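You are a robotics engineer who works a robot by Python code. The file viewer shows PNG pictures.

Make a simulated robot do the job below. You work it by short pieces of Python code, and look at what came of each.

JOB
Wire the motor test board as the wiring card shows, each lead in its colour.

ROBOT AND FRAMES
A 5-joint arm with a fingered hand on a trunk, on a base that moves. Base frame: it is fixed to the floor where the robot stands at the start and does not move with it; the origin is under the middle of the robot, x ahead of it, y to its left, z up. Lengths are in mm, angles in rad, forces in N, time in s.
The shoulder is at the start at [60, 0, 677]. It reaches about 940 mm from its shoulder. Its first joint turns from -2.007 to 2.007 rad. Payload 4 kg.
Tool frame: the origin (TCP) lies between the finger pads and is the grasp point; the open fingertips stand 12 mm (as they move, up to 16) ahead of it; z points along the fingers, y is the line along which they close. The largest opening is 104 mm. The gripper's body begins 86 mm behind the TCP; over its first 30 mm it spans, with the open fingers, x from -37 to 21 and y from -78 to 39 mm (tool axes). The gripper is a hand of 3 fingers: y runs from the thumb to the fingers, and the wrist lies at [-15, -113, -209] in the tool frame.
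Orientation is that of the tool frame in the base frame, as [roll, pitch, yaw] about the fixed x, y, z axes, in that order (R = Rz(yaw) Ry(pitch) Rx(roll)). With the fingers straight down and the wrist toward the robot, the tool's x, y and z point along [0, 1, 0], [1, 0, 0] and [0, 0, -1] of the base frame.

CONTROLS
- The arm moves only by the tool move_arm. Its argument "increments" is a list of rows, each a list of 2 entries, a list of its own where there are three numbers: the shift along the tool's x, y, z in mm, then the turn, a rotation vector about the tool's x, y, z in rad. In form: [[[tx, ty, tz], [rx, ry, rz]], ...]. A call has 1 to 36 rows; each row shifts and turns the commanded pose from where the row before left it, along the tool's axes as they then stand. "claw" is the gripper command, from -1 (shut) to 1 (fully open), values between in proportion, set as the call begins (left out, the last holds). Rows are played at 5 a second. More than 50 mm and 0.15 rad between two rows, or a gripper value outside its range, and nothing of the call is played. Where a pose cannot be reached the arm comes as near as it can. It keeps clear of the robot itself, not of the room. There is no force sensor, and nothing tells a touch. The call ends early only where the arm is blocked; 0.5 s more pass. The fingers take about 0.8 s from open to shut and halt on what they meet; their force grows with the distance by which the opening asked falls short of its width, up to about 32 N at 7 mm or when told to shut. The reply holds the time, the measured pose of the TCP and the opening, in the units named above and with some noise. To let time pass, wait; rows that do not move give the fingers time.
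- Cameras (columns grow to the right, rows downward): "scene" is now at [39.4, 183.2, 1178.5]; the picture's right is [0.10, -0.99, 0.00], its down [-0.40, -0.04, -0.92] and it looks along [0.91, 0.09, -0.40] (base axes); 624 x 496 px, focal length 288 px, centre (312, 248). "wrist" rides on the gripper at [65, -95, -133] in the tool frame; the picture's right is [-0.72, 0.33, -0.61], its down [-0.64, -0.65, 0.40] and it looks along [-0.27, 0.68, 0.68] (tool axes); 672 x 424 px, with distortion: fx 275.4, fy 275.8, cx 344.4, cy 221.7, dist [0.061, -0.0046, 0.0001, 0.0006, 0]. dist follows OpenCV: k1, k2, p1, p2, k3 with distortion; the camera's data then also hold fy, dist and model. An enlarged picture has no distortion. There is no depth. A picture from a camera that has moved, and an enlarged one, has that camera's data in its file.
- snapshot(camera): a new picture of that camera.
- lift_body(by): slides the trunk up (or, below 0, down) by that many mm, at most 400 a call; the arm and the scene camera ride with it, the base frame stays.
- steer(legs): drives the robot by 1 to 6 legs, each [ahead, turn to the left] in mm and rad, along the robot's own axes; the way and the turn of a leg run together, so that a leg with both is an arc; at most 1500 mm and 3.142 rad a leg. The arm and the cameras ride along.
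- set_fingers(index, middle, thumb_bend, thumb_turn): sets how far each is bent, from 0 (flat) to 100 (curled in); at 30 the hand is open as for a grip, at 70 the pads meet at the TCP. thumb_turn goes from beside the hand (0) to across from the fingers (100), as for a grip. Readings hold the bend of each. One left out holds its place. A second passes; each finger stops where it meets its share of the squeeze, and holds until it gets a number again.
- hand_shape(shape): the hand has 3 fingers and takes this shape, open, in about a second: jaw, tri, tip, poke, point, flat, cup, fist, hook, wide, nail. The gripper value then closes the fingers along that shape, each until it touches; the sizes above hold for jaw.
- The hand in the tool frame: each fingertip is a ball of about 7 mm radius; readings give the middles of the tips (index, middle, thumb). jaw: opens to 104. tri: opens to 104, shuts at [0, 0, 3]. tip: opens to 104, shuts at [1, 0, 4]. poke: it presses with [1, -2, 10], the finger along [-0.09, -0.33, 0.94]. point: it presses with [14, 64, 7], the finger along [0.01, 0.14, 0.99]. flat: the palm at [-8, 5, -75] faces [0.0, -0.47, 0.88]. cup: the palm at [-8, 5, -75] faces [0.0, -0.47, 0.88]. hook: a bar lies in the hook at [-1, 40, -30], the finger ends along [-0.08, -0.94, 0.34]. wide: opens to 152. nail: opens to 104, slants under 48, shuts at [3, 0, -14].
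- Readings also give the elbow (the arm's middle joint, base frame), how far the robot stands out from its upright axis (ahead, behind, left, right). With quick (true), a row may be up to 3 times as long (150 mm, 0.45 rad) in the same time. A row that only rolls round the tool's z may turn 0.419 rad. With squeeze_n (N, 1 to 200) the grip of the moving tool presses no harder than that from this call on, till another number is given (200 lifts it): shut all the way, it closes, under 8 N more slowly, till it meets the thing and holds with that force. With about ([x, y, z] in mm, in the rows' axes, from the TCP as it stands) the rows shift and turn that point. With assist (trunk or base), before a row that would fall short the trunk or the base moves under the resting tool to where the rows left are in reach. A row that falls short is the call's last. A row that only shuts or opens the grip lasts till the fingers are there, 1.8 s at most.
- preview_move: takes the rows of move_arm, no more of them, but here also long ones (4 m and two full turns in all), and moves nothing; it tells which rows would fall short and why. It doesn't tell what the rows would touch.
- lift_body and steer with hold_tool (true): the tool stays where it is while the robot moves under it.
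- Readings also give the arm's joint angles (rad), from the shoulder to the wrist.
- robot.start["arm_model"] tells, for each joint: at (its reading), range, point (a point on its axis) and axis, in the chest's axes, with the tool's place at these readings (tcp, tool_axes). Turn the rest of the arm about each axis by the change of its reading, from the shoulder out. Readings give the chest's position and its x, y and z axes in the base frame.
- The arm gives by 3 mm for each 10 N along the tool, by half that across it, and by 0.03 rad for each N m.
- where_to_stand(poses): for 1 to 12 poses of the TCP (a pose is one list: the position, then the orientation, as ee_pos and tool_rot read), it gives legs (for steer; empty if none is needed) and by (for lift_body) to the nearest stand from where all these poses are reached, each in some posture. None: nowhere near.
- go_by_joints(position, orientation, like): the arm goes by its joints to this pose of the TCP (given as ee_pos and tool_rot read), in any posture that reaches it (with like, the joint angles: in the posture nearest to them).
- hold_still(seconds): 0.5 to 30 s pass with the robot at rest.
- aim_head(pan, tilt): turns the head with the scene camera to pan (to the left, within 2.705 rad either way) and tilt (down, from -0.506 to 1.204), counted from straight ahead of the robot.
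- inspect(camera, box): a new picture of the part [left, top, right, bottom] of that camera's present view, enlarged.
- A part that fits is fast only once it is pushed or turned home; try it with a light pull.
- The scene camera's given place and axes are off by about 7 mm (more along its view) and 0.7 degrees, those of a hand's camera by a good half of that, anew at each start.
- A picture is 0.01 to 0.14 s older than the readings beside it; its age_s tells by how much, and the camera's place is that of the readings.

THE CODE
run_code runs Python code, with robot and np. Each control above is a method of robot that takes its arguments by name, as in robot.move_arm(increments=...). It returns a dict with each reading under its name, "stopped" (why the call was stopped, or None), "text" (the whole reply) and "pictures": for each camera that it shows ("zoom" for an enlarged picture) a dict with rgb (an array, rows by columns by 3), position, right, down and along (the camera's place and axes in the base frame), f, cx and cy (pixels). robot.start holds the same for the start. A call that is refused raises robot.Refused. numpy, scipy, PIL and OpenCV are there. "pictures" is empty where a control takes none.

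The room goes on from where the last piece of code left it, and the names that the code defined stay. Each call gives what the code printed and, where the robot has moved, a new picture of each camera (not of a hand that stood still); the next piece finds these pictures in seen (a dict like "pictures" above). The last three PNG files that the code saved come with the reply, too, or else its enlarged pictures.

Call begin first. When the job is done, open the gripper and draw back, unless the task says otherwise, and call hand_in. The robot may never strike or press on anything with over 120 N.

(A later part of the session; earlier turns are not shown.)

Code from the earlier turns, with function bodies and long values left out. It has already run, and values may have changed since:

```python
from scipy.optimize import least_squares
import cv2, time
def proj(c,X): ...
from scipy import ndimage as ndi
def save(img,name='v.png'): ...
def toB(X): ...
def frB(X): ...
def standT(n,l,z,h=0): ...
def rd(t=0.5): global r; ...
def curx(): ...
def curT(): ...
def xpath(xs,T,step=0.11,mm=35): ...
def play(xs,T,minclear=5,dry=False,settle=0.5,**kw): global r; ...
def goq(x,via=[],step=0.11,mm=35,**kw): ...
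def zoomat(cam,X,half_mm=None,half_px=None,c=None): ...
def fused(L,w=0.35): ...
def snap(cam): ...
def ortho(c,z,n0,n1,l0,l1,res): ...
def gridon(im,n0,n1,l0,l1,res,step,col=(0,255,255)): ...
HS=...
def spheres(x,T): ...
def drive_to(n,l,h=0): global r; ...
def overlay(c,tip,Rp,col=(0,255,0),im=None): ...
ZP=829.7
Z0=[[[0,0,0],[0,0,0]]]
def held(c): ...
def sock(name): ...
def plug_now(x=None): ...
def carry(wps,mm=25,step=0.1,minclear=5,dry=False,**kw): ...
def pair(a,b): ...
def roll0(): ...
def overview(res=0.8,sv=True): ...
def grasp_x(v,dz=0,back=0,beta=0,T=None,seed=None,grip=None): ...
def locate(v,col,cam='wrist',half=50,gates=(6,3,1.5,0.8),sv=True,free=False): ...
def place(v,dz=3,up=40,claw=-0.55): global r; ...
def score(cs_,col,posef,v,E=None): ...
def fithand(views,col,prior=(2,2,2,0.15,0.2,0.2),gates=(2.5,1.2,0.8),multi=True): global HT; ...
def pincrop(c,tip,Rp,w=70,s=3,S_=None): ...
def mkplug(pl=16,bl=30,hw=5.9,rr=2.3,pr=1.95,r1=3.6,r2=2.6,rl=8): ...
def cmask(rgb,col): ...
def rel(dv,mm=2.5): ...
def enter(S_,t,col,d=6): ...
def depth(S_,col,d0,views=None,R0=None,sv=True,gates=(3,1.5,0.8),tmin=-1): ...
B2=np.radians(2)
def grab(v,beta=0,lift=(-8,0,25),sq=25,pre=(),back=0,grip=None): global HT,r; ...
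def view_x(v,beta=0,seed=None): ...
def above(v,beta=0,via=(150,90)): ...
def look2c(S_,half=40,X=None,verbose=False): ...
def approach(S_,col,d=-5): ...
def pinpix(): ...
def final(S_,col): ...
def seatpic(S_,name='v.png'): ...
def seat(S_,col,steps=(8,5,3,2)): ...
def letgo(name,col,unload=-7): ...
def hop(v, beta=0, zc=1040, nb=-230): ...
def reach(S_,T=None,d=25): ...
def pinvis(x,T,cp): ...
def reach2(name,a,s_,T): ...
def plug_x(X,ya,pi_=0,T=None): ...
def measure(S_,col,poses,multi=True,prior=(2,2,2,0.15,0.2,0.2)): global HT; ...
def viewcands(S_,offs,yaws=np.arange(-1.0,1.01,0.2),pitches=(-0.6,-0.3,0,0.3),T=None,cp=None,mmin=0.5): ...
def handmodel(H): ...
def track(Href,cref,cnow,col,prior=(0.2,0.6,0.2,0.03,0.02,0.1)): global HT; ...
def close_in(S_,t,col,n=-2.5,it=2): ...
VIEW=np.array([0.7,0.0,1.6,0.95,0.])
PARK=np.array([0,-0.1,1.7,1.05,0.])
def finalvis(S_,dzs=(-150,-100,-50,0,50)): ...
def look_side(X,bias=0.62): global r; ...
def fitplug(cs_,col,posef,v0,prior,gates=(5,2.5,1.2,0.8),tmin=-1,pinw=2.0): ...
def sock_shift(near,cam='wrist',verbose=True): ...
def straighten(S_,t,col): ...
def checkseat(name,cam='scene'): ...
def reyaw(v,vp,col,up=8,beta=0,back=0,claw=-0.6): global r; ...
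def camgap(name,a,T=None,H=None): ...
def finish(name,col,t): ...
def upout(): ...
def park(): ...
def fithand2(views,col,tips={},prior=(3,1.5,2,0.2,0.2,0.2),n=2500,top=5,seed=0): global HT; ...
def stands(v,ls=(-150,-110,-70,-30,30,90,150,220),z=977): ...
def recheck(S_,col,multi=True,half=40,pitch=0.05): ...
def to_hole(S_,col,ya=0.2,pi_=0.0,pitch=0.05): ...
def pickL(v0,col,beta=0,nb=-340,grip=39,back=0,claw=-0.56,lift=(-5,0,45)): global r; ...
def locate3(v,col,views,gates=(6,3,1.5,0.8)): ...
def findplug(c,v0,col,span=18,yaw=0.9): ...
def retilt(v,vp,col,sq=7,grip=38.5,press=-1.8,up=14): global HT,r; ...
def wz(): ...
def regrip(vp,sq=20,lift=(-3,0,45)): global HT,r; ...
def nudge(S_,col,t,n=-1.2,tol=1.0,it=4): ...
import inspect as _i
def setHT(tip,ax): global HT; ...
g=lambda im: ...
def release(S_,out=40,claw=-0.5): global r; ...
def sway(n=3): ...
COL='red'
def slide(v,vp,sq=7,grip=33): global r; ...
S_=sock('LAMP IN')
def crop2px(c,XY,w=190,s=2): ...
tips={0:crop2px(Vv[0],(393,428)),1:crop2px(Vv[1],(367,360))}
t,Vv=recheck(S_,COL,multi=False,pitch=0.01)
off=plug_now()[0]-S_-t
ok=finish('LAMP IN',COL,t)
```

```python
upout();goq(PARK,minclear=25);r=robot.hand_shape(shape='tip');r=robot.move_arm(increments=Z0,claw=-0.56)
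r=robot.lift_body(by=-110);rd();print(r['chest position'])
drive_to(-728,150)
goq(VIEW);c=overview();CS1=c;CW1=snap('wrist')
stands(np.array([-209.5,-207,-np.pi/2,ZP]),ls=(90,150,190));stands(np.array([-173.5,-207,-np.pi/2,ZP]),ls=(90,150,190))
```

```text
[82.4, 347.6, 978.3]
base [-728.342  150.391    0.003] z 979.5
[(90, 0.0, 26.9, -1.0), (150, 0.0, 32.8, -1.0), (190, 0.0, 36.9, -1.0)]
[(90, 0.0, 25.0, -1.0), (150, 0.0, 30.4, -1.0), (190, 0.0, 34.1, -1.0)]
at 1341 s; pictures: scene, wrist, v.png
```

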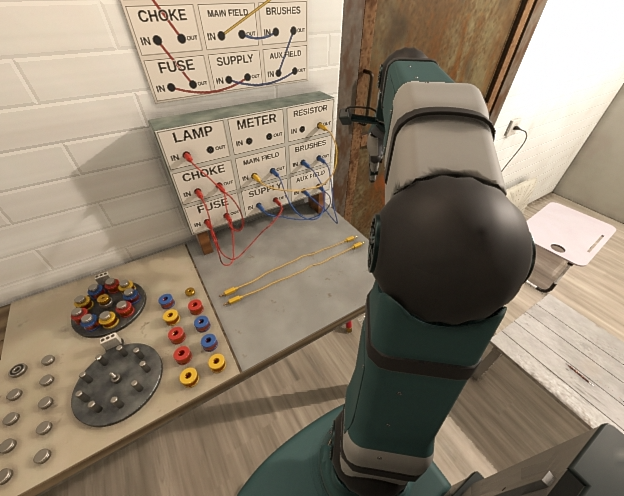

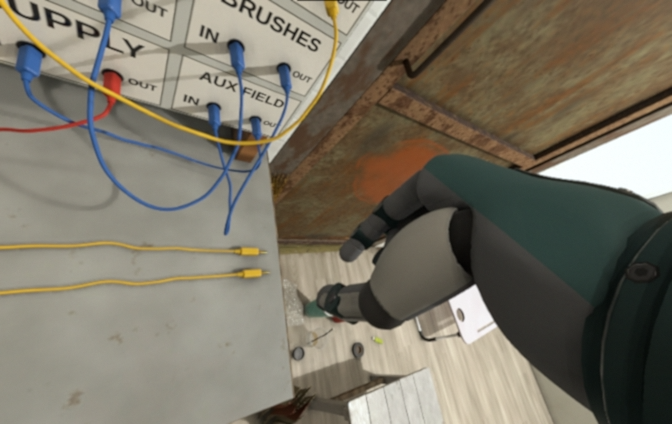

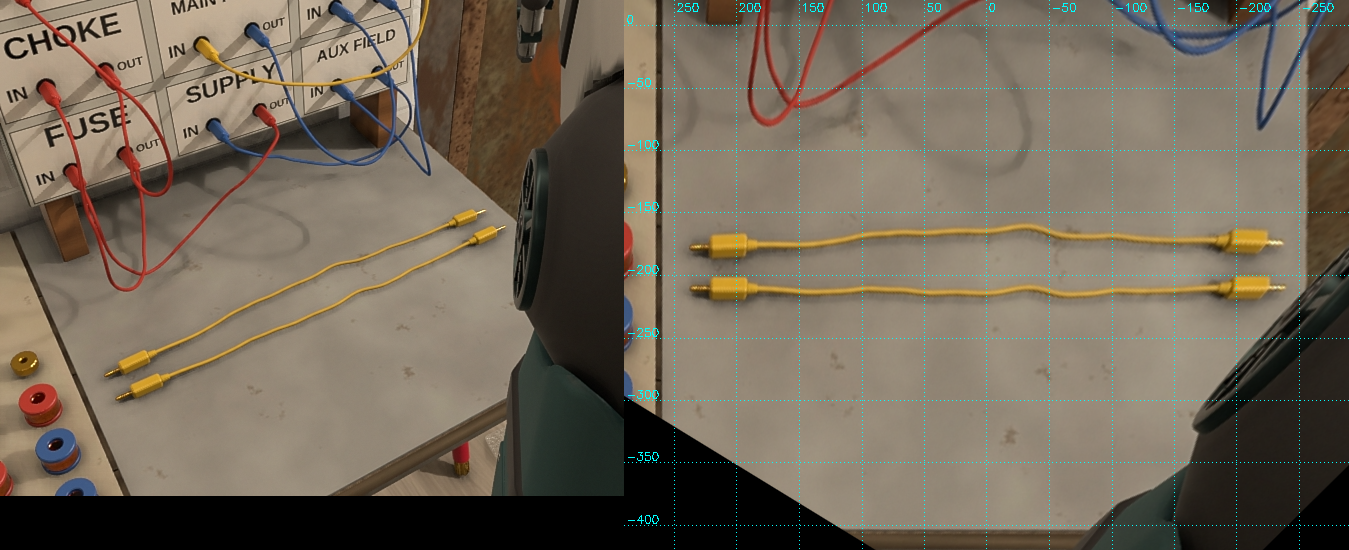

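```python
from scipy.special import comb
def bez(P,n=50):
    k=len(P)-1;s=np.linspace(0,1,n)[:,None];return sum(comb(k,i)*s**i*(1-s)**(k-i)*P[i] for i in range(k+1))
def cordfit(a,b,col,views,trials=14,seed=0):
    A=sock(a)+[-38,0,0];B=sock(b)+[-38,0,0];DT=[]
    for c in views:
        f=cv2.GaussianBlur(c['rgb'].astype('f4'),(0,0),0.6);R_,G_,B_=f[...,0],f[...,1],f[...,2];mx=f.max(2)+8
        m={'blue':(B_-R_)/mx>0.12,'red':((R_-G_)/mx>0.36)&((G_-B_)<0.25*(R_-B_)),'yellow':((R_-B_)/mx>0.5)&((G_-B_)>0.52*(R_-B_))}[col]
        DT.append(ndi.distance_transform_edt(~m))
    def curve(v): return bez([A,A-[v[0],0,0],v[2:5],v[5:8],B-[v[1],0,0],B])
    def res(v):
        C=curve(v);o=[(np.linalg.norm(np.diff(C,axis=0),axis=1).sum()-372)/2,(v[0]-45)/15,(v[1]-45)/15]
        for c,D in zip(views,DT):
            u=proj(c,frB(C));ins=(u[:,0]>0)&(u[:,0]<D.shape[1]-1)&(u[:,1]>0)&(u[:,1]<D.shape[0]-1)
            o+=list(np.where(ins,ndi.map_coordinates(D,[u[:,1],u[:,0]],order=1,mode='nearest'),1.0)/2)
        return np.array(o)
    rng=np.random.default_rng(seed);best=None
    for k in range(trials):
        v0=np.r_[45,45,A*0.75+B*0.25+[-110,0,-110]+rng.normal(size=3)*25,A*0.25+B*0.75+[-110,0,-110]+rng.normal(size=3)*25]
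        o=least_squares(res,v0,loss='soft_l1',x_scale=10,max_nfev=60)
        if best is None or o.cost<best.cost: best=o
    C=curve(best.x);print(a,b,'cost %.1f'%best.cost,'front',C[C[:,0].argmin()].round(),'low',C[C[:,2].argmin()].round());return C
cs=zoomat('scene',frB([-90,-20,980]),half_mm=290)
LEADS=[('BRUSHES OUT','AUX IN','blue'),('MAIN OUT','BRUSHES IN','blue'),('AUX OUT','SUPPLY IN','blue'),('MAIN IN','RESISTOR OUT','yellow'),('CHOKE OUT','LAMP IN','red'),('CHOKE IN','FUSE OUT','red'),('SUPPLY OUT','FUSE IN','red')]
CORD={}
for a,b,col in LEADS[:4]: CORD[a]=cordfit(a,b,col,[cs,CW1])
def drawc(c,Cs):
    im=c['rgb'].copy()
    for C in Cs: cv2.polylines(im,[np.round((proj(c,frB(C))-0.5)*16).astype('i4')],False,(0,255,0),1,cv2.LINE_AA,4)
    return im
save(pair(drawc(cs,CORD.values()),drawc(CW1,CORD.values())))
print(HS)
```

```text
BRUSHES OUT AUX IN cost 2.3 front [-182. -136.  944.] low [-142. -155.  912.]
MAIN OUT BRUSHES IN cost 3.5 front [-164.  -69.  959.] low [-162.  -81.  958.]
AUX OUT SUPPLY IN cost 10.8 front [ -55. -199.  929.] low [ -31. -176.  851.]
MAIN IN RESISTOR OUT cost 1.7 front [-111. -117. 1024.] low [-111.  -99. 1023.]
[((0, 20, 4), 7), ((1, 28, -12), 8), ((3, 33, -38), 9), ((4, 29, -75), 13), ((-10, 32, -22), 9), ((-12, 28, -72), 13), ((-10, 5, -25), 8), ((0, -21, 3), 7), ((0, -29, -15), 10), ((0, -40, -52), 12), ((0, -35, -78), 17), ((-5, 5, -88), 20), ((-8, -30, -100), 28), ((-10, -65, -125), 32), ((-13, -85, -165), 38), ((-15, -113, -209), 52), ((69, -103, -146), 19)]
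at 1341 s; pictures: v.png
```

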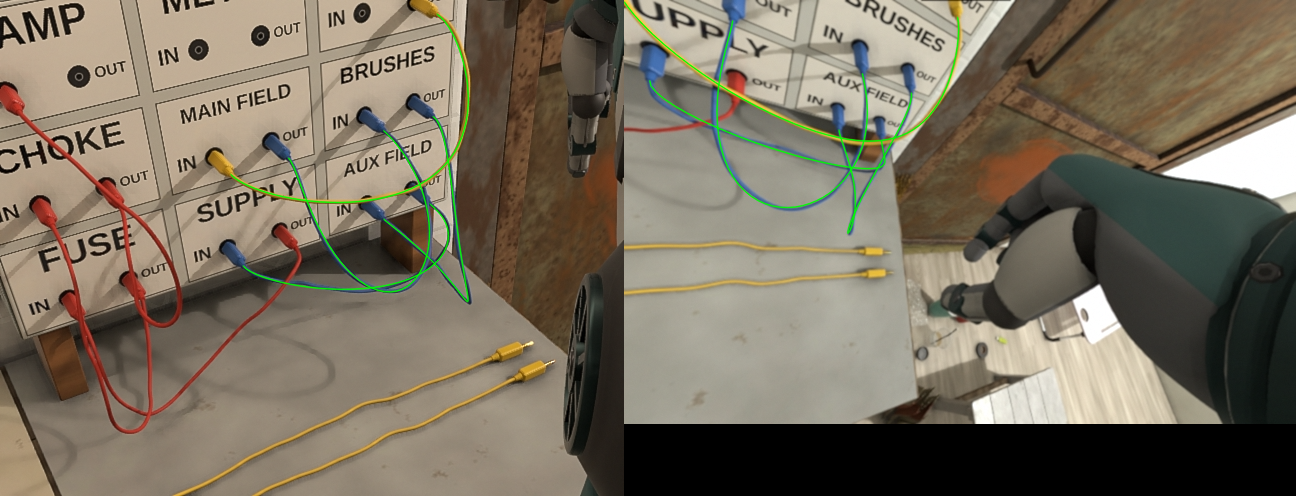

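```python
def cordclear(x,T=None,skip=()):
    T=T or curT();S=spheres(x,T);best=(1e9,)
    for k,C in CORD.items():
        if k in skip: continue
        for i,(c,rad) in enumerate(S):
            d=np.linalg.norm(C-toB(c),axis=1).min()-rad-2
            if d<best[0]: best=(float(round(d,1)),k,i)
    return best
COL='yellow'
v2,c=locate(np.array([-209.5,-207,-np.pi/2,ZP]),COL,'scene',sv=False,gates=(8,4,2,0.8))
v1,c=locate(np.array([-173.5,-207,-np.pi/2,ZP]),COL,'scene',sv=False,gates=(8,4,2,0.8))
for v in (v2,v1):
    for l_ in (30,90,150):
        T=standT(-728,l_,978);print(v[0].round(),l_,[(round(grasp_x(v,dz,bk,B2,T=T)[2]),cordclear(grasp_x(v,dz,bk,B2,T=T)[0],T)) for dz,bk in ((0,0),(15,0),(25,20),(55,45))])
```

```text
plug scene [-209.955 -207.406   -1.569  829.7  ] [321] 0.19
plug scene [-172.83  -205.739   -1.615  829.7  ] [342] 0.18
-210.0 30 [(22, (13.6, 'BRUSHES OUT', 3)), (22, (9.9, 'BRUSHES OUT', 3)), (23, (20.4, 'BRUSHES OUT', 3)), (25, (41.3, 'BRUSHES OUT', 3))]
-210.0 90 [(28, (11.4, 'BRUSHES OUT', 3)), (28, (4.5, 'BRUSHES OUT', 3)), (30, (15.8, 'BRUSHES OUT', 3)), (31, (36.9, 'BRUSHES OUT', 3))]
-210.0 150 [(34, (12.3, 'BRUSHES OUT', 3)), (34, (1.9, 'BRUSHES OUT', 3)), (36, (13.3, 'BRUSHES OUT', 3)), (38, (33.4, 'BRUSHES OUT', 3))]
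-173.0 30 [(18, (2.8, 'BRUSHES OUT', 3)), (18, (4.9, 'BRUSHES OUT', 3)), (19, (11.3, 'BRUSHES OUT', 3)), (20, (20.0, 'BRUSHES OUT', 3))]
-173.0 90 [(23, (-2.5, 'BRUSHES OUT', 11)), (23, (-1.9, 'BRUSHES OUT', 3)), (24, (4.3, 'BRUSHES OUT', 3)), (26, (13.0, 'BRUSHES OUT', 3))]
-173.0 150 [(29, (-10.0, 'BRUSHES OUT', 11)), (29, (-8.7, 'BRUSHES OUT', 3)), (30, (-2.9, 'BRUSHES OUT', 3)), (31, (6.0, 'BRUSHES OUT', 3))]
at 1341 s; pictures: 2861_zoom.png, 2863_zoom.png
```

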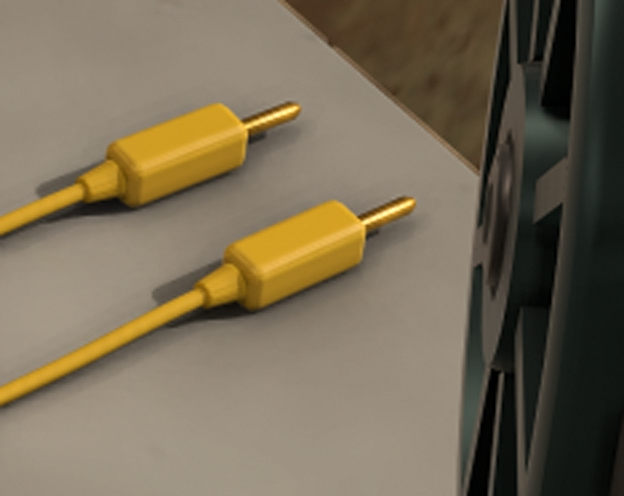

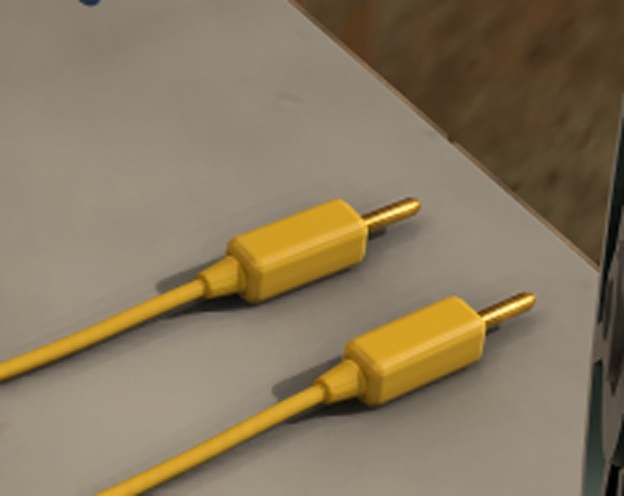

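```python
r=robot.move_arm(increments=Z0,claw=-0.57)
T=curT();x=grasp_x(v2,0,0,B2)[0]
via=[grasp_x(v2,220,110,B2,seed=x)[0],grasp_x(v2,90,80,B2,seed=x)[0]];xv=grasp_x(v2,45,35,B2,seed=x)[0]
xs=xpath([curx()]+via+[xv],T,0.11,35);print(min(cordclear(q) for q in xs))
play(xs,T,minclear=10)
va,c=locate(v2,COL)
```

```text
(23.8, 'BRUSHES OUT', 3)
plug wrist [-209.654 -207.835   -1.563  829.7  ] [386] 0.16
at 1346 s; pictures: scene, wrist, v.png
```

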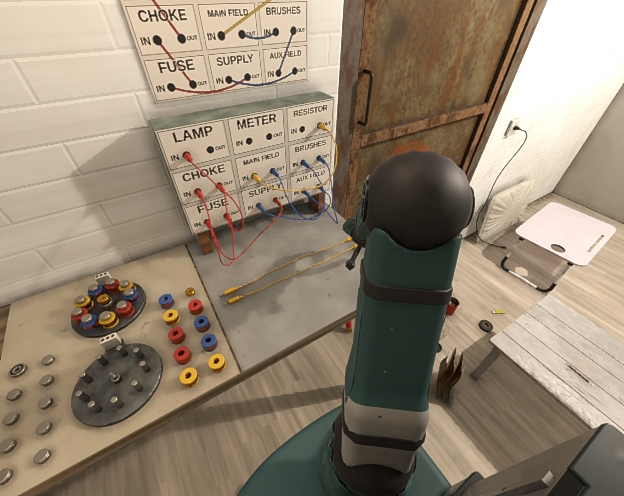

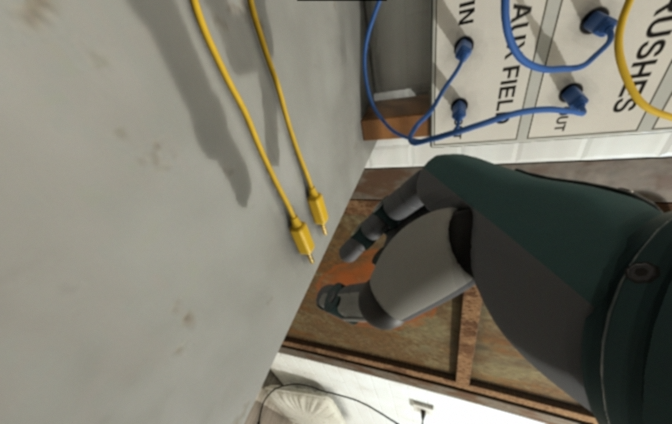

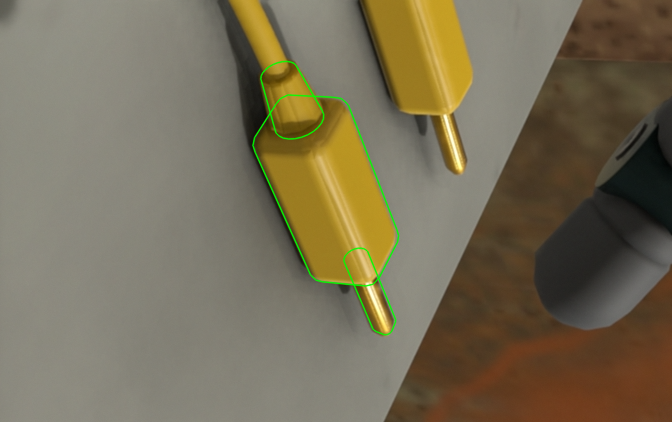

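```python
v=v2*0.4+va*0.6
grab(v,B2,lift=(-35,5,25),sq=25,grip=38.5,pre=[(22,15)])
if sway(3)>1.5: r=robot.set_fingers(thumb_turn=100);sway(2)
c=zoomat('wrist',fused(r)[0],half_mm=45);save(overlay(c,*held(c)));print(plug_now())
```

```text
pinch [-210.  -201.4  837.1] err [-0.2 -1.2  0. ] ee err [-0.1 -1.5 -0.5]
pinch [-210.3 -200.1  833.7] err [-0.5  0.1  0.6] ee err [-0.3 -0.1 -0.1]
shut 6.0 [0.5, 9.3, 4.2] [-1.0, -10.5, 1.4] [-210.3 -200.3  833.5]
lifted 7.2 axis [-0.823  0.002  0.568]
thumb x [-0.4, -0.4, 0.3] 7.9
(array([-245.107, -233.004,  854.989]), -1.56646328207041, 0.038772009888015865)
at 1355 s; pictures: scene, wrist, v.png
```

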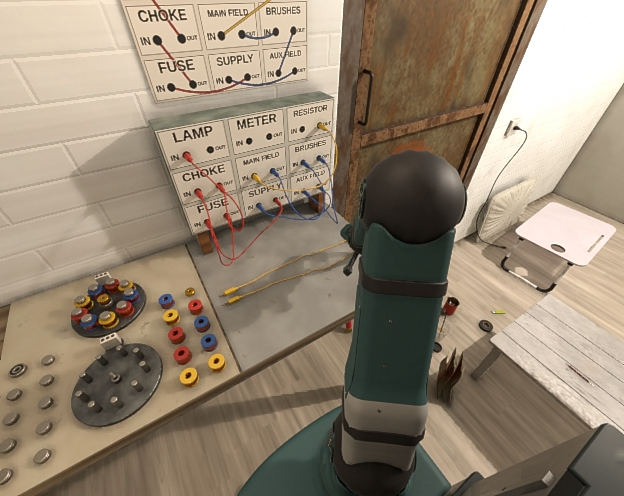

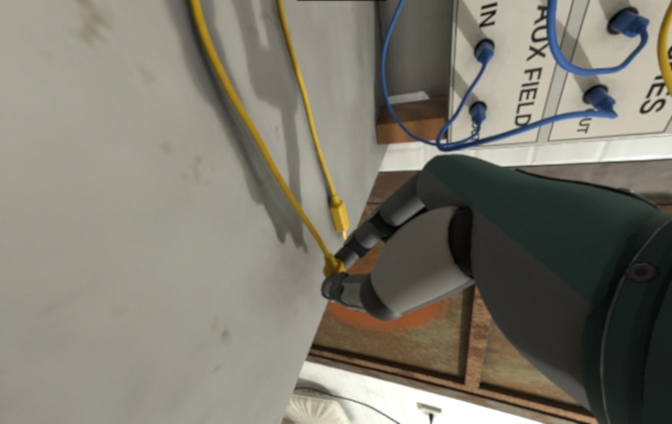

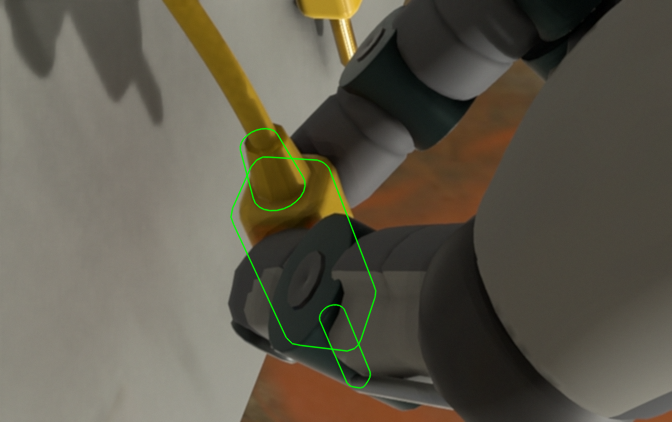

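```python
S_=sock('METER IN')
carry([([-275,-230,930],-1.5),([-275,-190,1060],-1.25)],mm=25)
r=robot.lift_body(by=105,hold_tool=True);rd();print(r['stopped'],r['chest position'],curx(),plug_now())
W=[([-240,-100,1150],-0.8),([-170,-20,1175],-0.4)]
carry(W,mm=20,dry=True);carry(W,mm=20)
look_side(frB(S_+[-100,0,-120]),0.35)
c=zoomat('scene',frB([-170,60,960]),half_mm=260);save(c['rgb'])
```

```text
None [127.4, 186.3, 1080.8] [ 0.613  0.031  2.065  0.442 -1.225] (array([-277.299, -189.41 , 1059.02 ]), -1.2526497439254944, -0.0006702419515621662)
[ 0.24  -0.026  1.784  0.905 -1.78 ]
rows 13 clear (184.3, 'board', 4) tcp n max -205 z min 1065
at 1366 s; pictures: scene, wrist, v.png
```

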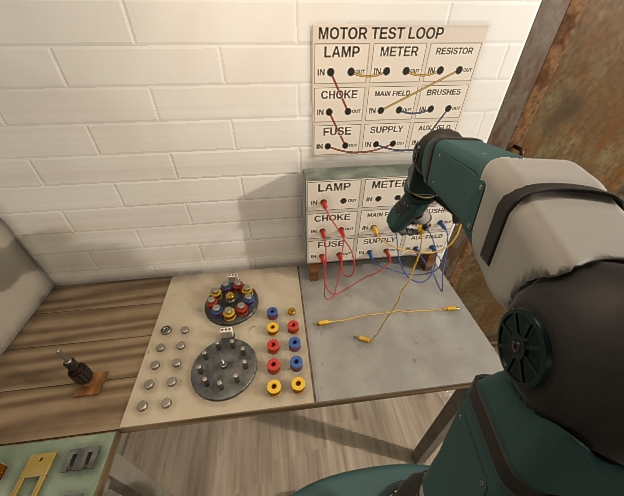

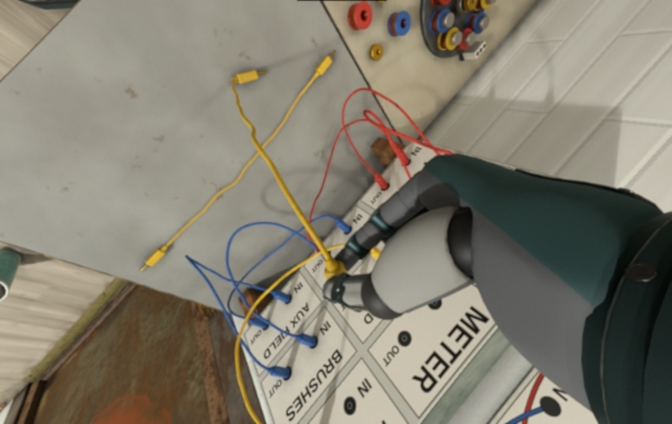

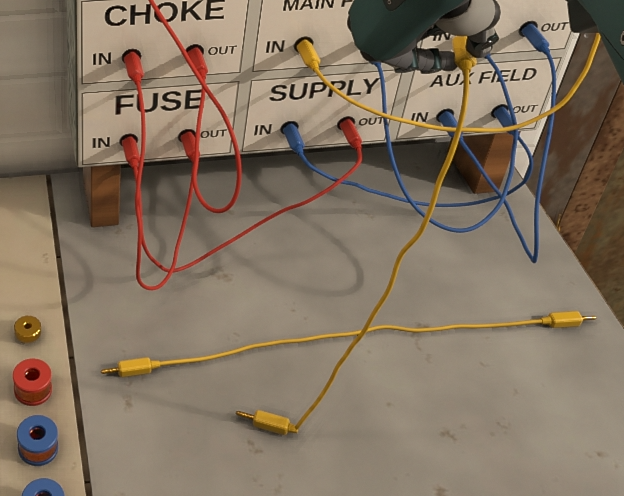

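```python
cs=zoomat('scene',frB([-110,120,980]),half_mm=220);cw=snap('wrist')
for a,b,col in LEADS[4:]: CORD[a]=cordfit(a,b,col,[cs,cw,CS1])
save(pair(drawc(cs,[CORD[a] for a,_,_ in LEADS[4:]]),drawc(cw,[CORD[a] for a,_,_ in LEADS[4:]])))
print(CORD['CHOKE OUT'][::3].round())
c=zoomat('scene',frB([-245,85,ZP]),half_mm=55);a=(-300,-120,-60,260,0.5)
save(gridon(ortho(cs,ZP,*a),*a,20),'a.png')
```

```text
CHOKE OUT LAMP IN cost 277.5 front [-119.  171. 1124.] low [ -87.  152. 1008.]
CHOKE IN FUSE OUT cost 27.4 front [-86. 173. 834.] low [-85. 178. 832.]
SUPPLY OUT FUSE IN cost 88.9 front [-133.  191.  887.] low [-132.  181.  885.]
[[ -38.  131. 1046.]
 [ -66.  135. 1044.]
 [ -90.  143. 1038.]
 [-105.  151. 1030.]
 [-110.  156. 1022.]
 [-107.  157. 1014.]
 [ -96.  155. 1010.]
 [ -83.  150. 1009.]
 [ -71.  144. 1012.]
 [ -64.  139. 1020.]
 [ -64.  136. 1034.]
 [ -73.  137. 1051.]
 [ -89.  143. 1072.]
 [-107.  153. 1095.]
 [-118.  166. 1117.]
 [-111.  179. 1135.]
 [ -65.  188. 1146.]]
at 1366 s; pictures: v.png, a.png
```

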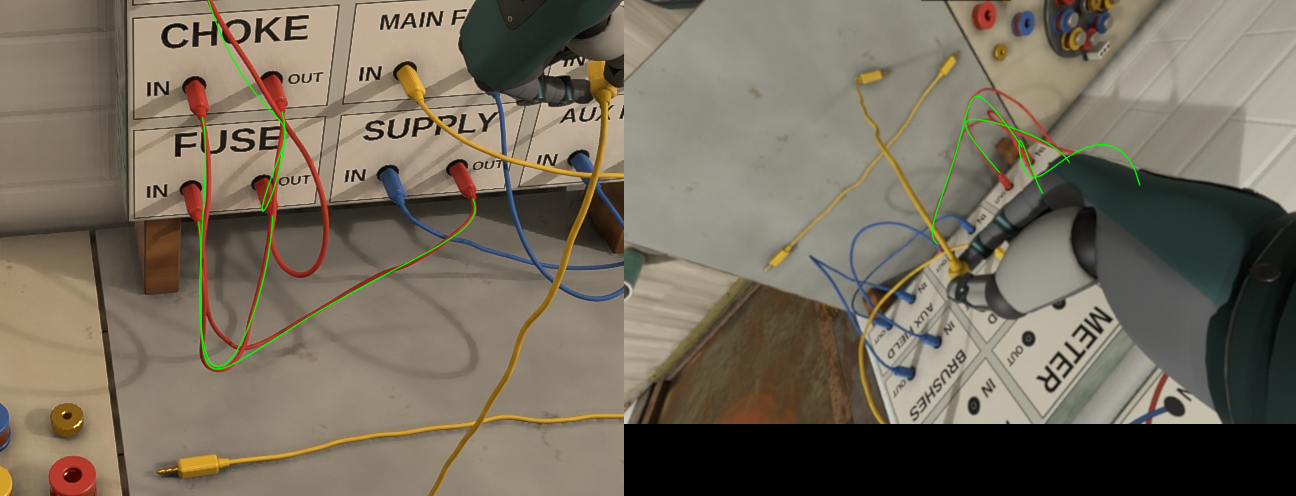

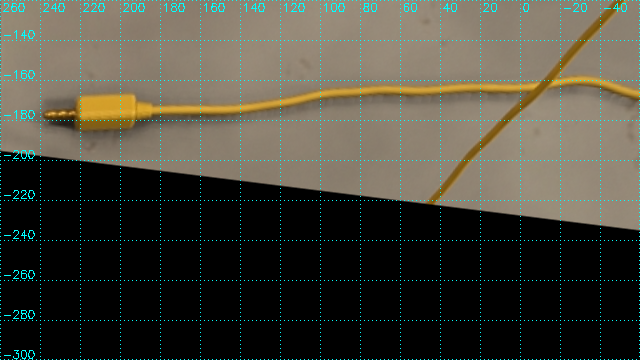

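```python
src=_i.getsource(cordfit).replace("trials=14,seed=0):","trials=14,seed=0,init=None):").replace("        o=least_squares(res","        if init is not None: v0=np.r_[45,45,np.array(init,float).ravel()+rng.normal(size=6)*25]\n        o=least_squares(res")
exec(src)
CORD['CHOKE OUT']=cordfit('CHOKE OUT','LAMP IN','red',[cs,cw,CS1],init=[[-190,130,930],[-220,80,950]],trials=25)
CORD['CHOKE IN']=cordfit('CHOKE IN','FUSE OUT','red',[cs,cw,CS1],init=[[-170,190,880],[-170,160,840]],trials=25)
CORD['SUPPLY OUT']=cordfit('SUPPLY OUT','FUSE IN','red',[cs,cw,CS1],init=[[-80,50,900],[-170,220,830]],trials=25)
save(pair(drawc(cs,[CORD[a] for a,_,_ in LEADS[4:]]),drawc(cw,[CORD[a] for a,_,_ in LEADS[4:]])))
print(CORD['CHOKE OUT'][::3].round())
```

```text
CHOKE OUT LAMP IN cost 209.6 front [-172.  132. 1028.] low [-156.  153. 1008.]
CHOKE IN FUSE OUT cost 22.4 front [-141.  200.  919.] low [-111.  173.  866.]
SUPPLY OUT FUSE IN cost 90.0 front [-97. 179. 878.] low [-72. 130. 848.]
[[ -38.  131. 1046.]
 [ -65.  136. 1043.]
 [ -89.  144. 1037.]
 [-109.  152. 1028.]
 [-126.  157. 1019.]
 [-141.  158. 1012.]
 [-153.  155. 1009.]
 [-162.  148. 1009.]
 [-169.  141. 1014.]
 [-172.  134. 1024.]
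 [-171.  130. 1038.]
 [-165.  131. 1056.]
 [-155.  137. 1077.]
 [-138.  148. 1099.]
 [-116.  163. 1120.]
 [ -87.  178. 1137.]
 [ -52.  188. 1146.]]
at 1366 s; pictures: v.png
```

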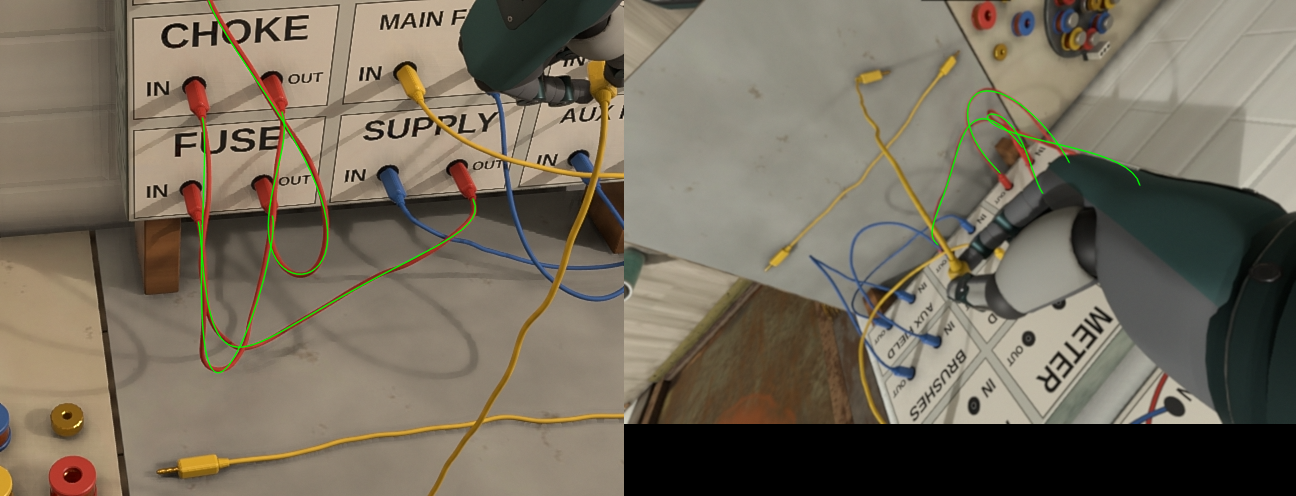

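```python
W=[([-165,5,1225],-0.55),([-160,12,1268],-0.6)]
carry(W,mm=10,dry=True);carry(W,mm=10);rd(1.5)
c1=zoomat('scene',frB([-220,80,920]),half_mm=170)
W=[([-128,92,1265],-0.6)]
carry(W,mm=8);rd(2.5)
c2=zoomat('scene',frB([-205,140,900]),half_mm=170);save(pair(c1['rgb'],c2['rgb']));print(curx())
```

```text
[ 0.166 -0.001  1.49   1.126 -1.468]
rows 11 clear (171.4, 'board', 4) tcp n max -191 z min 1179
[ 0.01   0.038  1.461  1.059 -1.285]
at 1381 s; pictures: scene, wrist, v.png
```

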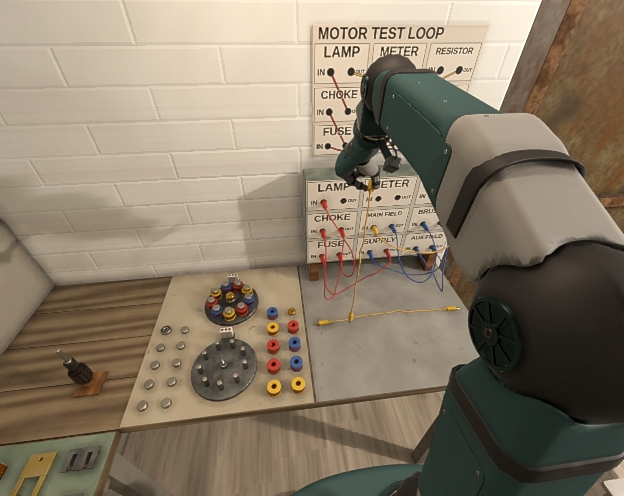

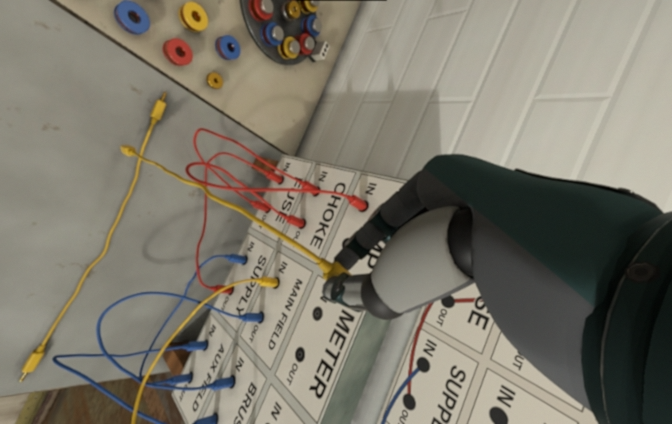

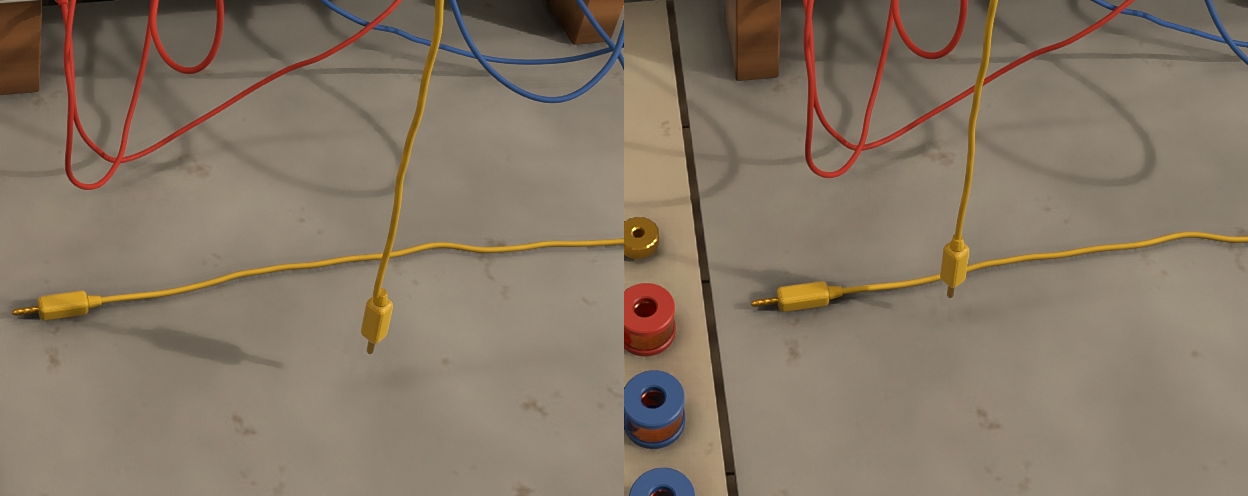

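```python
def ray(c,uv):
    d=c['along']+c['right']*(uv[0]-c['cx'])/c['f']+c['down']*(uv[1]-c['cy'])/c.get('fy',c['f']);return c['position'],d/np.linalg.norm(d)
def tri(obs):
    X0=frB([-200,100,860]);o=least_squares(lambda X:np.concatenate([(proj(c,X)[0]-uv)*((X-c['position'])@c['along'])/c['f'] for c,uv in obs]),X0);return toB(o.x),np.abs(o.fun).max()
cw=snap('wrist');print(tri([(c2,np.array([331,263.])),(cw,np.array([127,150.]))]))
print(plug_now())
```

```text
(array([-200.99 ,  129.263,  881.656]), np.float64(1.4894500701311373))
(array([-126.925,   92.394, 1265.498]), -0.5999130262774538, 0.002201531988159637)
at 1385 s; pictures: none, as the robot has not moved
```

```python
carry([([-108,69,1255],-0.6)],mm=4);rd(2)
carry([([-108,69,1239],-0.6)],mm=4);rd(0.5)
c1=zoomat('scene',frB([-190,90,860]),half_mm=110)
carry([([-116,44,1234],-0.6),([-124,20,1218],-0.6),([-130,3,1186],-0.6)],mm=5);rd(0.5)
c2=zoomat('scene',frB([-190,90,860]),half_mm=110);save(pair(c1['rgb'],c2['rgb']),'a.png')
c=zoomat('scene',frB([-190,80,ZP]),half_mm=55);vH=findplug(c,[-190,78,1.3,ZP],COL,span=18,yaw=0.6)
```

```text
found [-180.807   65.027    1.41   829.7  ] [343] 0.16 tilt [ 0.  -2.3  1. ]
at 1399 s; pictures: scene, wrist, a.png, v.png
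```

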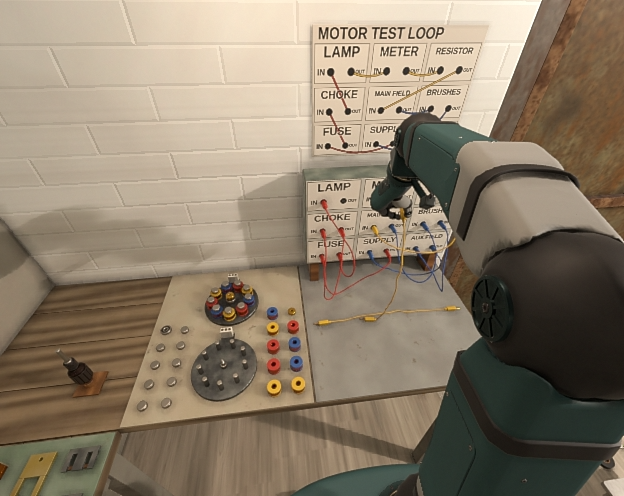

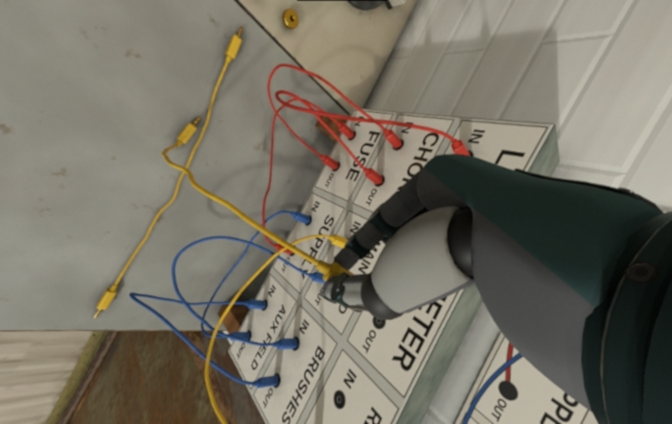

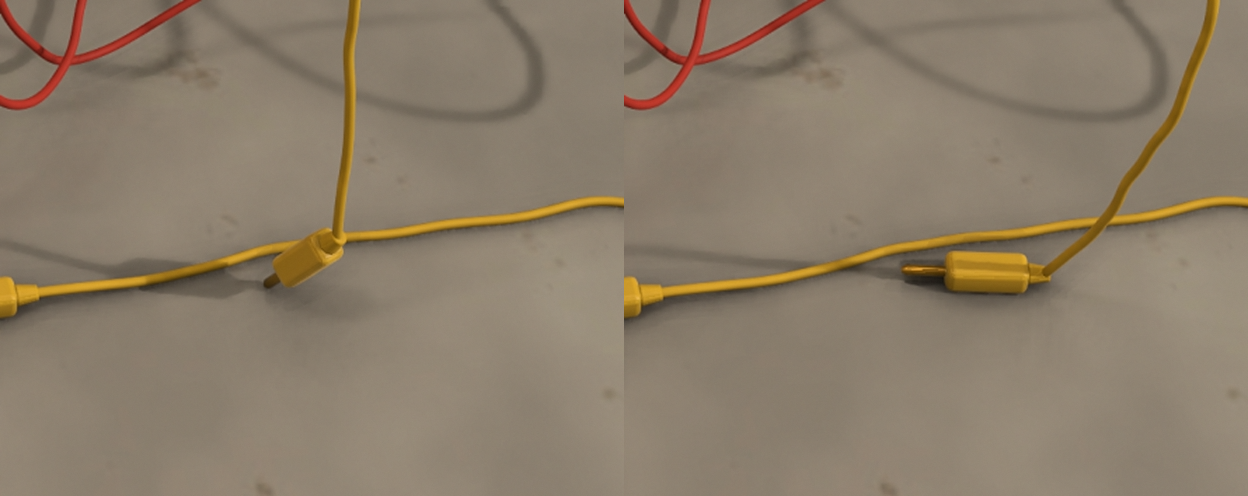

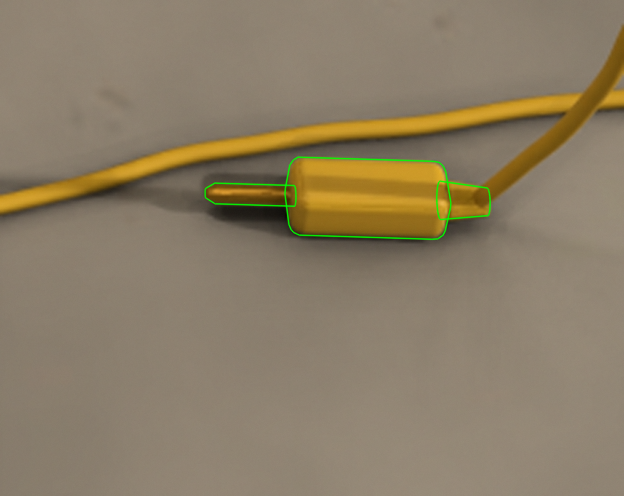

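```python
carry([([-124,25,1222],-0.6),([-120,55,1245],-0.6),([-120,62,1262],-0.6)],mm=6);rd(1)
carry([([-124,78,1255],-0.6)],mm=3);rd(2.5)
carry([([-124,76,1243],-0.6),([-126,50,1234],-0.6),([-128,25,1218],-0.6),([-128,8,1186],-0.6)],mm=5);rd(0.5)
c=zoomat('scene',frB([-190,75,ZP]),half_mm=55);vH=findplug(c,[-192,70,1.5,ZP],COL,span=18,yaw=0.6)
```

```text
found [-188.183   75.265    1.577  829.7  ] [371] 0.14 tilt [ 0.  -8.3  1. ]
at 1417 s; pictures: scene, wrist, v.png
```

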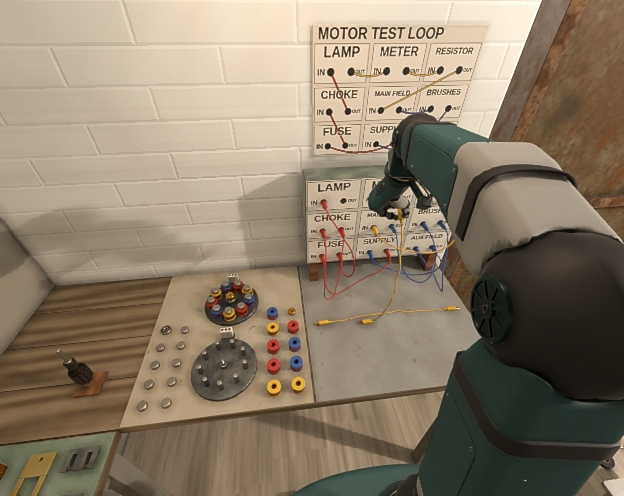

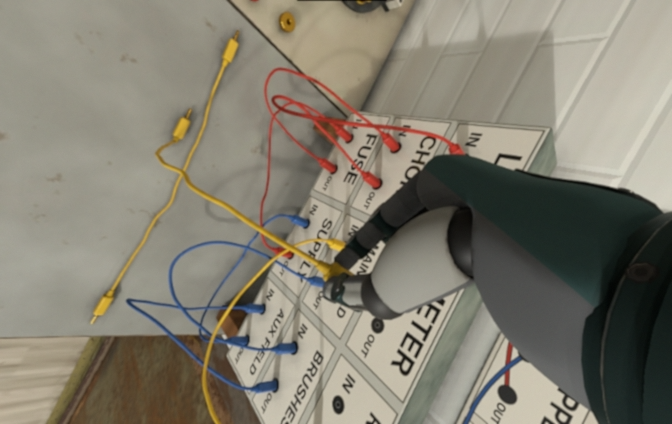

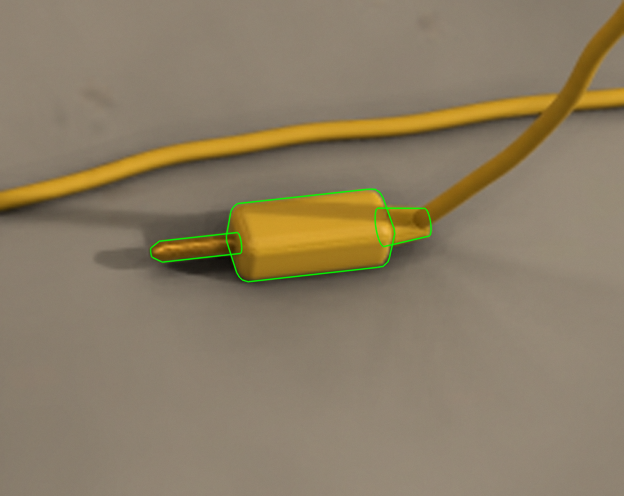

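```python
carry([([-90,15,1165],-0.35),(S_+[-45,0,4],-0.12,-0.05),(S_+[-22,0,1],-0.08,-0.1)],mm=12,minclear=2)
look_side(frB(S_+[-50,0,0]),0.5);sway(2)
Vv=look2c(S_,40);fithand2(Vv,COL,prior=(2,1.5,2,0.15,0.12,0.12),n=1500,top=4)
t=Vv[0]['tw'];print('tip-sock',(plug_now()[0]-S_-t).round(1),np.round(plug_now()[1:],3),reach(S_))
save(np.hstack([pincrop(c,*held(c),w=190,s=2,S_=S_) for c in Vv]))
```

```text
thumb x [-0.9, -0.9] 6.7
  tw [ 0.2 -0.2  0.1] ts [ 0.   0.3 -0.1]
fit2 16.6 [ 2.659 -0.006  0.835 -0.045 -0.203  0.092] [156, 204] 0.27 tip [-35.2   3.   22.5] axis [-0.913  0.106  0.393] tilt 23.1 grip 40.3
tip-sock [-19.2   9.6   4.2] [ 0.133 -0.029] (array([ 0.12,  0.59,  1.01,  1.15, -1.86]), np.float64(0.01), (10.5, 'board', 4))
at 1423 s; pictures: scene, wrist, v.png
```

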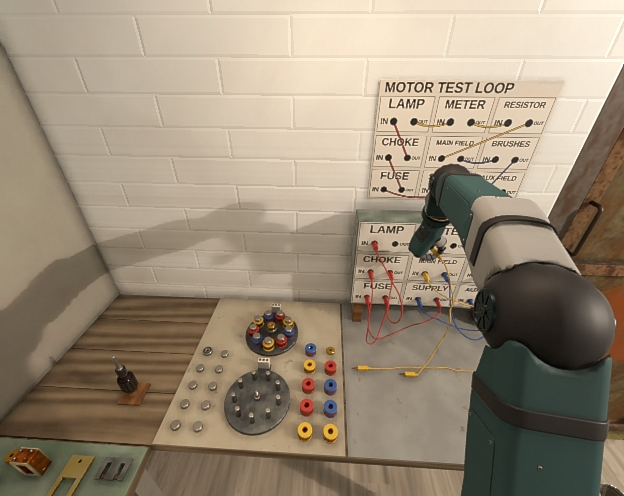

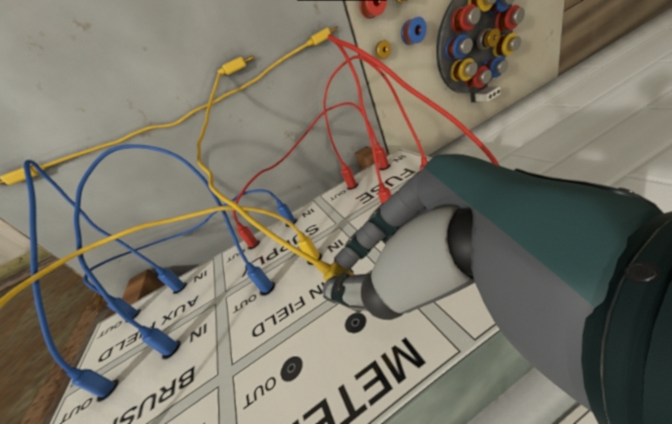

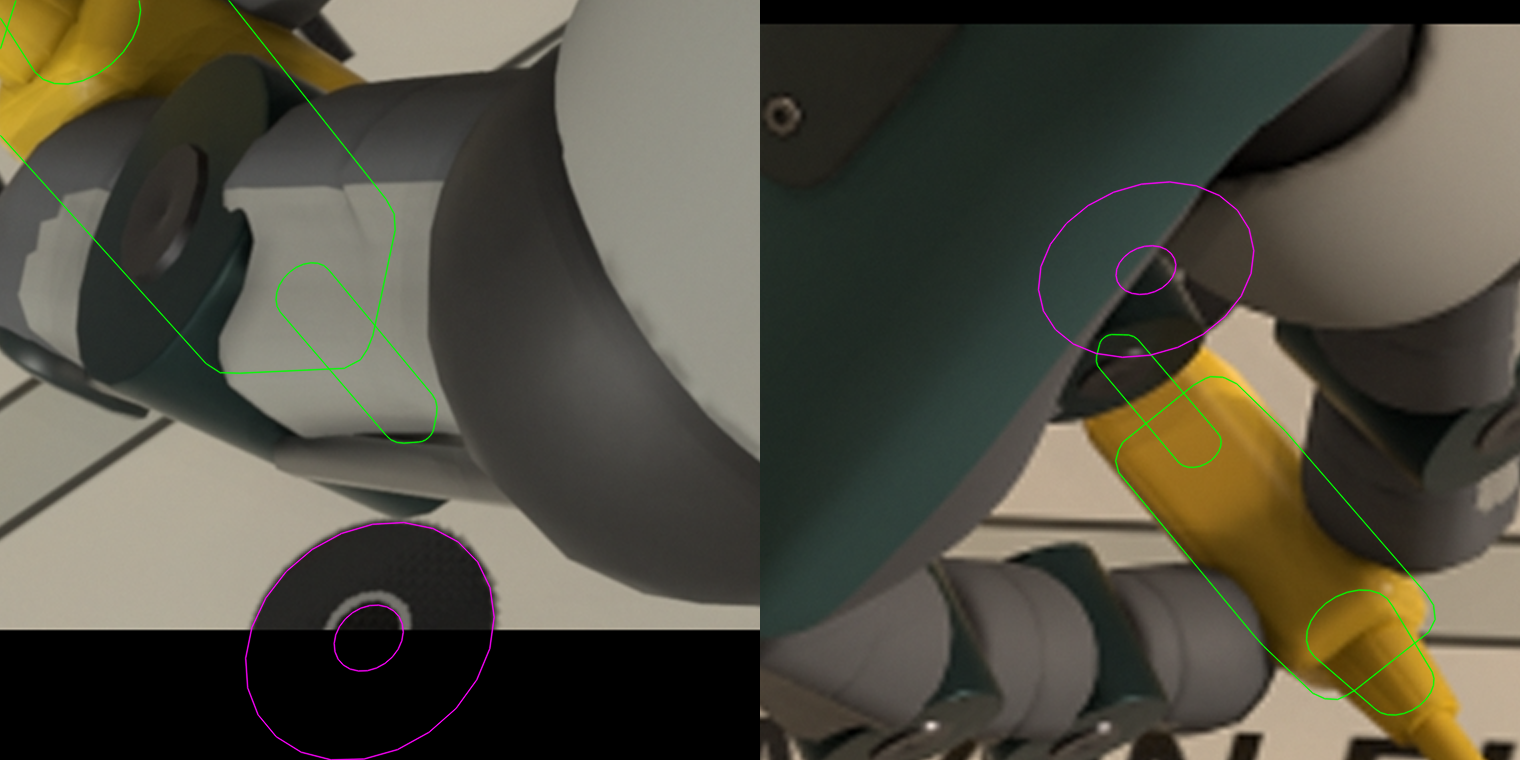

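```python
fithand2(Vv,COL,prior=(3,2,3,0.2,0.35,0.15),n=5000,top=8)
print('tip-sock',(plug_now()[0]-S_-t).round(1),np.round(plug_now()[1:],3),reach(S_))
save(pair(*[overlay(c,*held(c)) for c in Vv]))
```

```text
fit2 34.4 [-1.306  0.164  0.123  0.099 -0.436 -0.009] [195, 270] 0.2 tip [-37.1   2.7   5.8] axis [-0.995  0.097 -0.032] tilt -1.8 grip 37.4
tip-sock [-25.2  20.1  16. ] [0.441 0.284] (array([ 0.13,  1.02,  0.21,  1.77, -1.61]), np.float64(26.01), (6.3, 'board', 5))
at 1423 s; pictures: v.png
```

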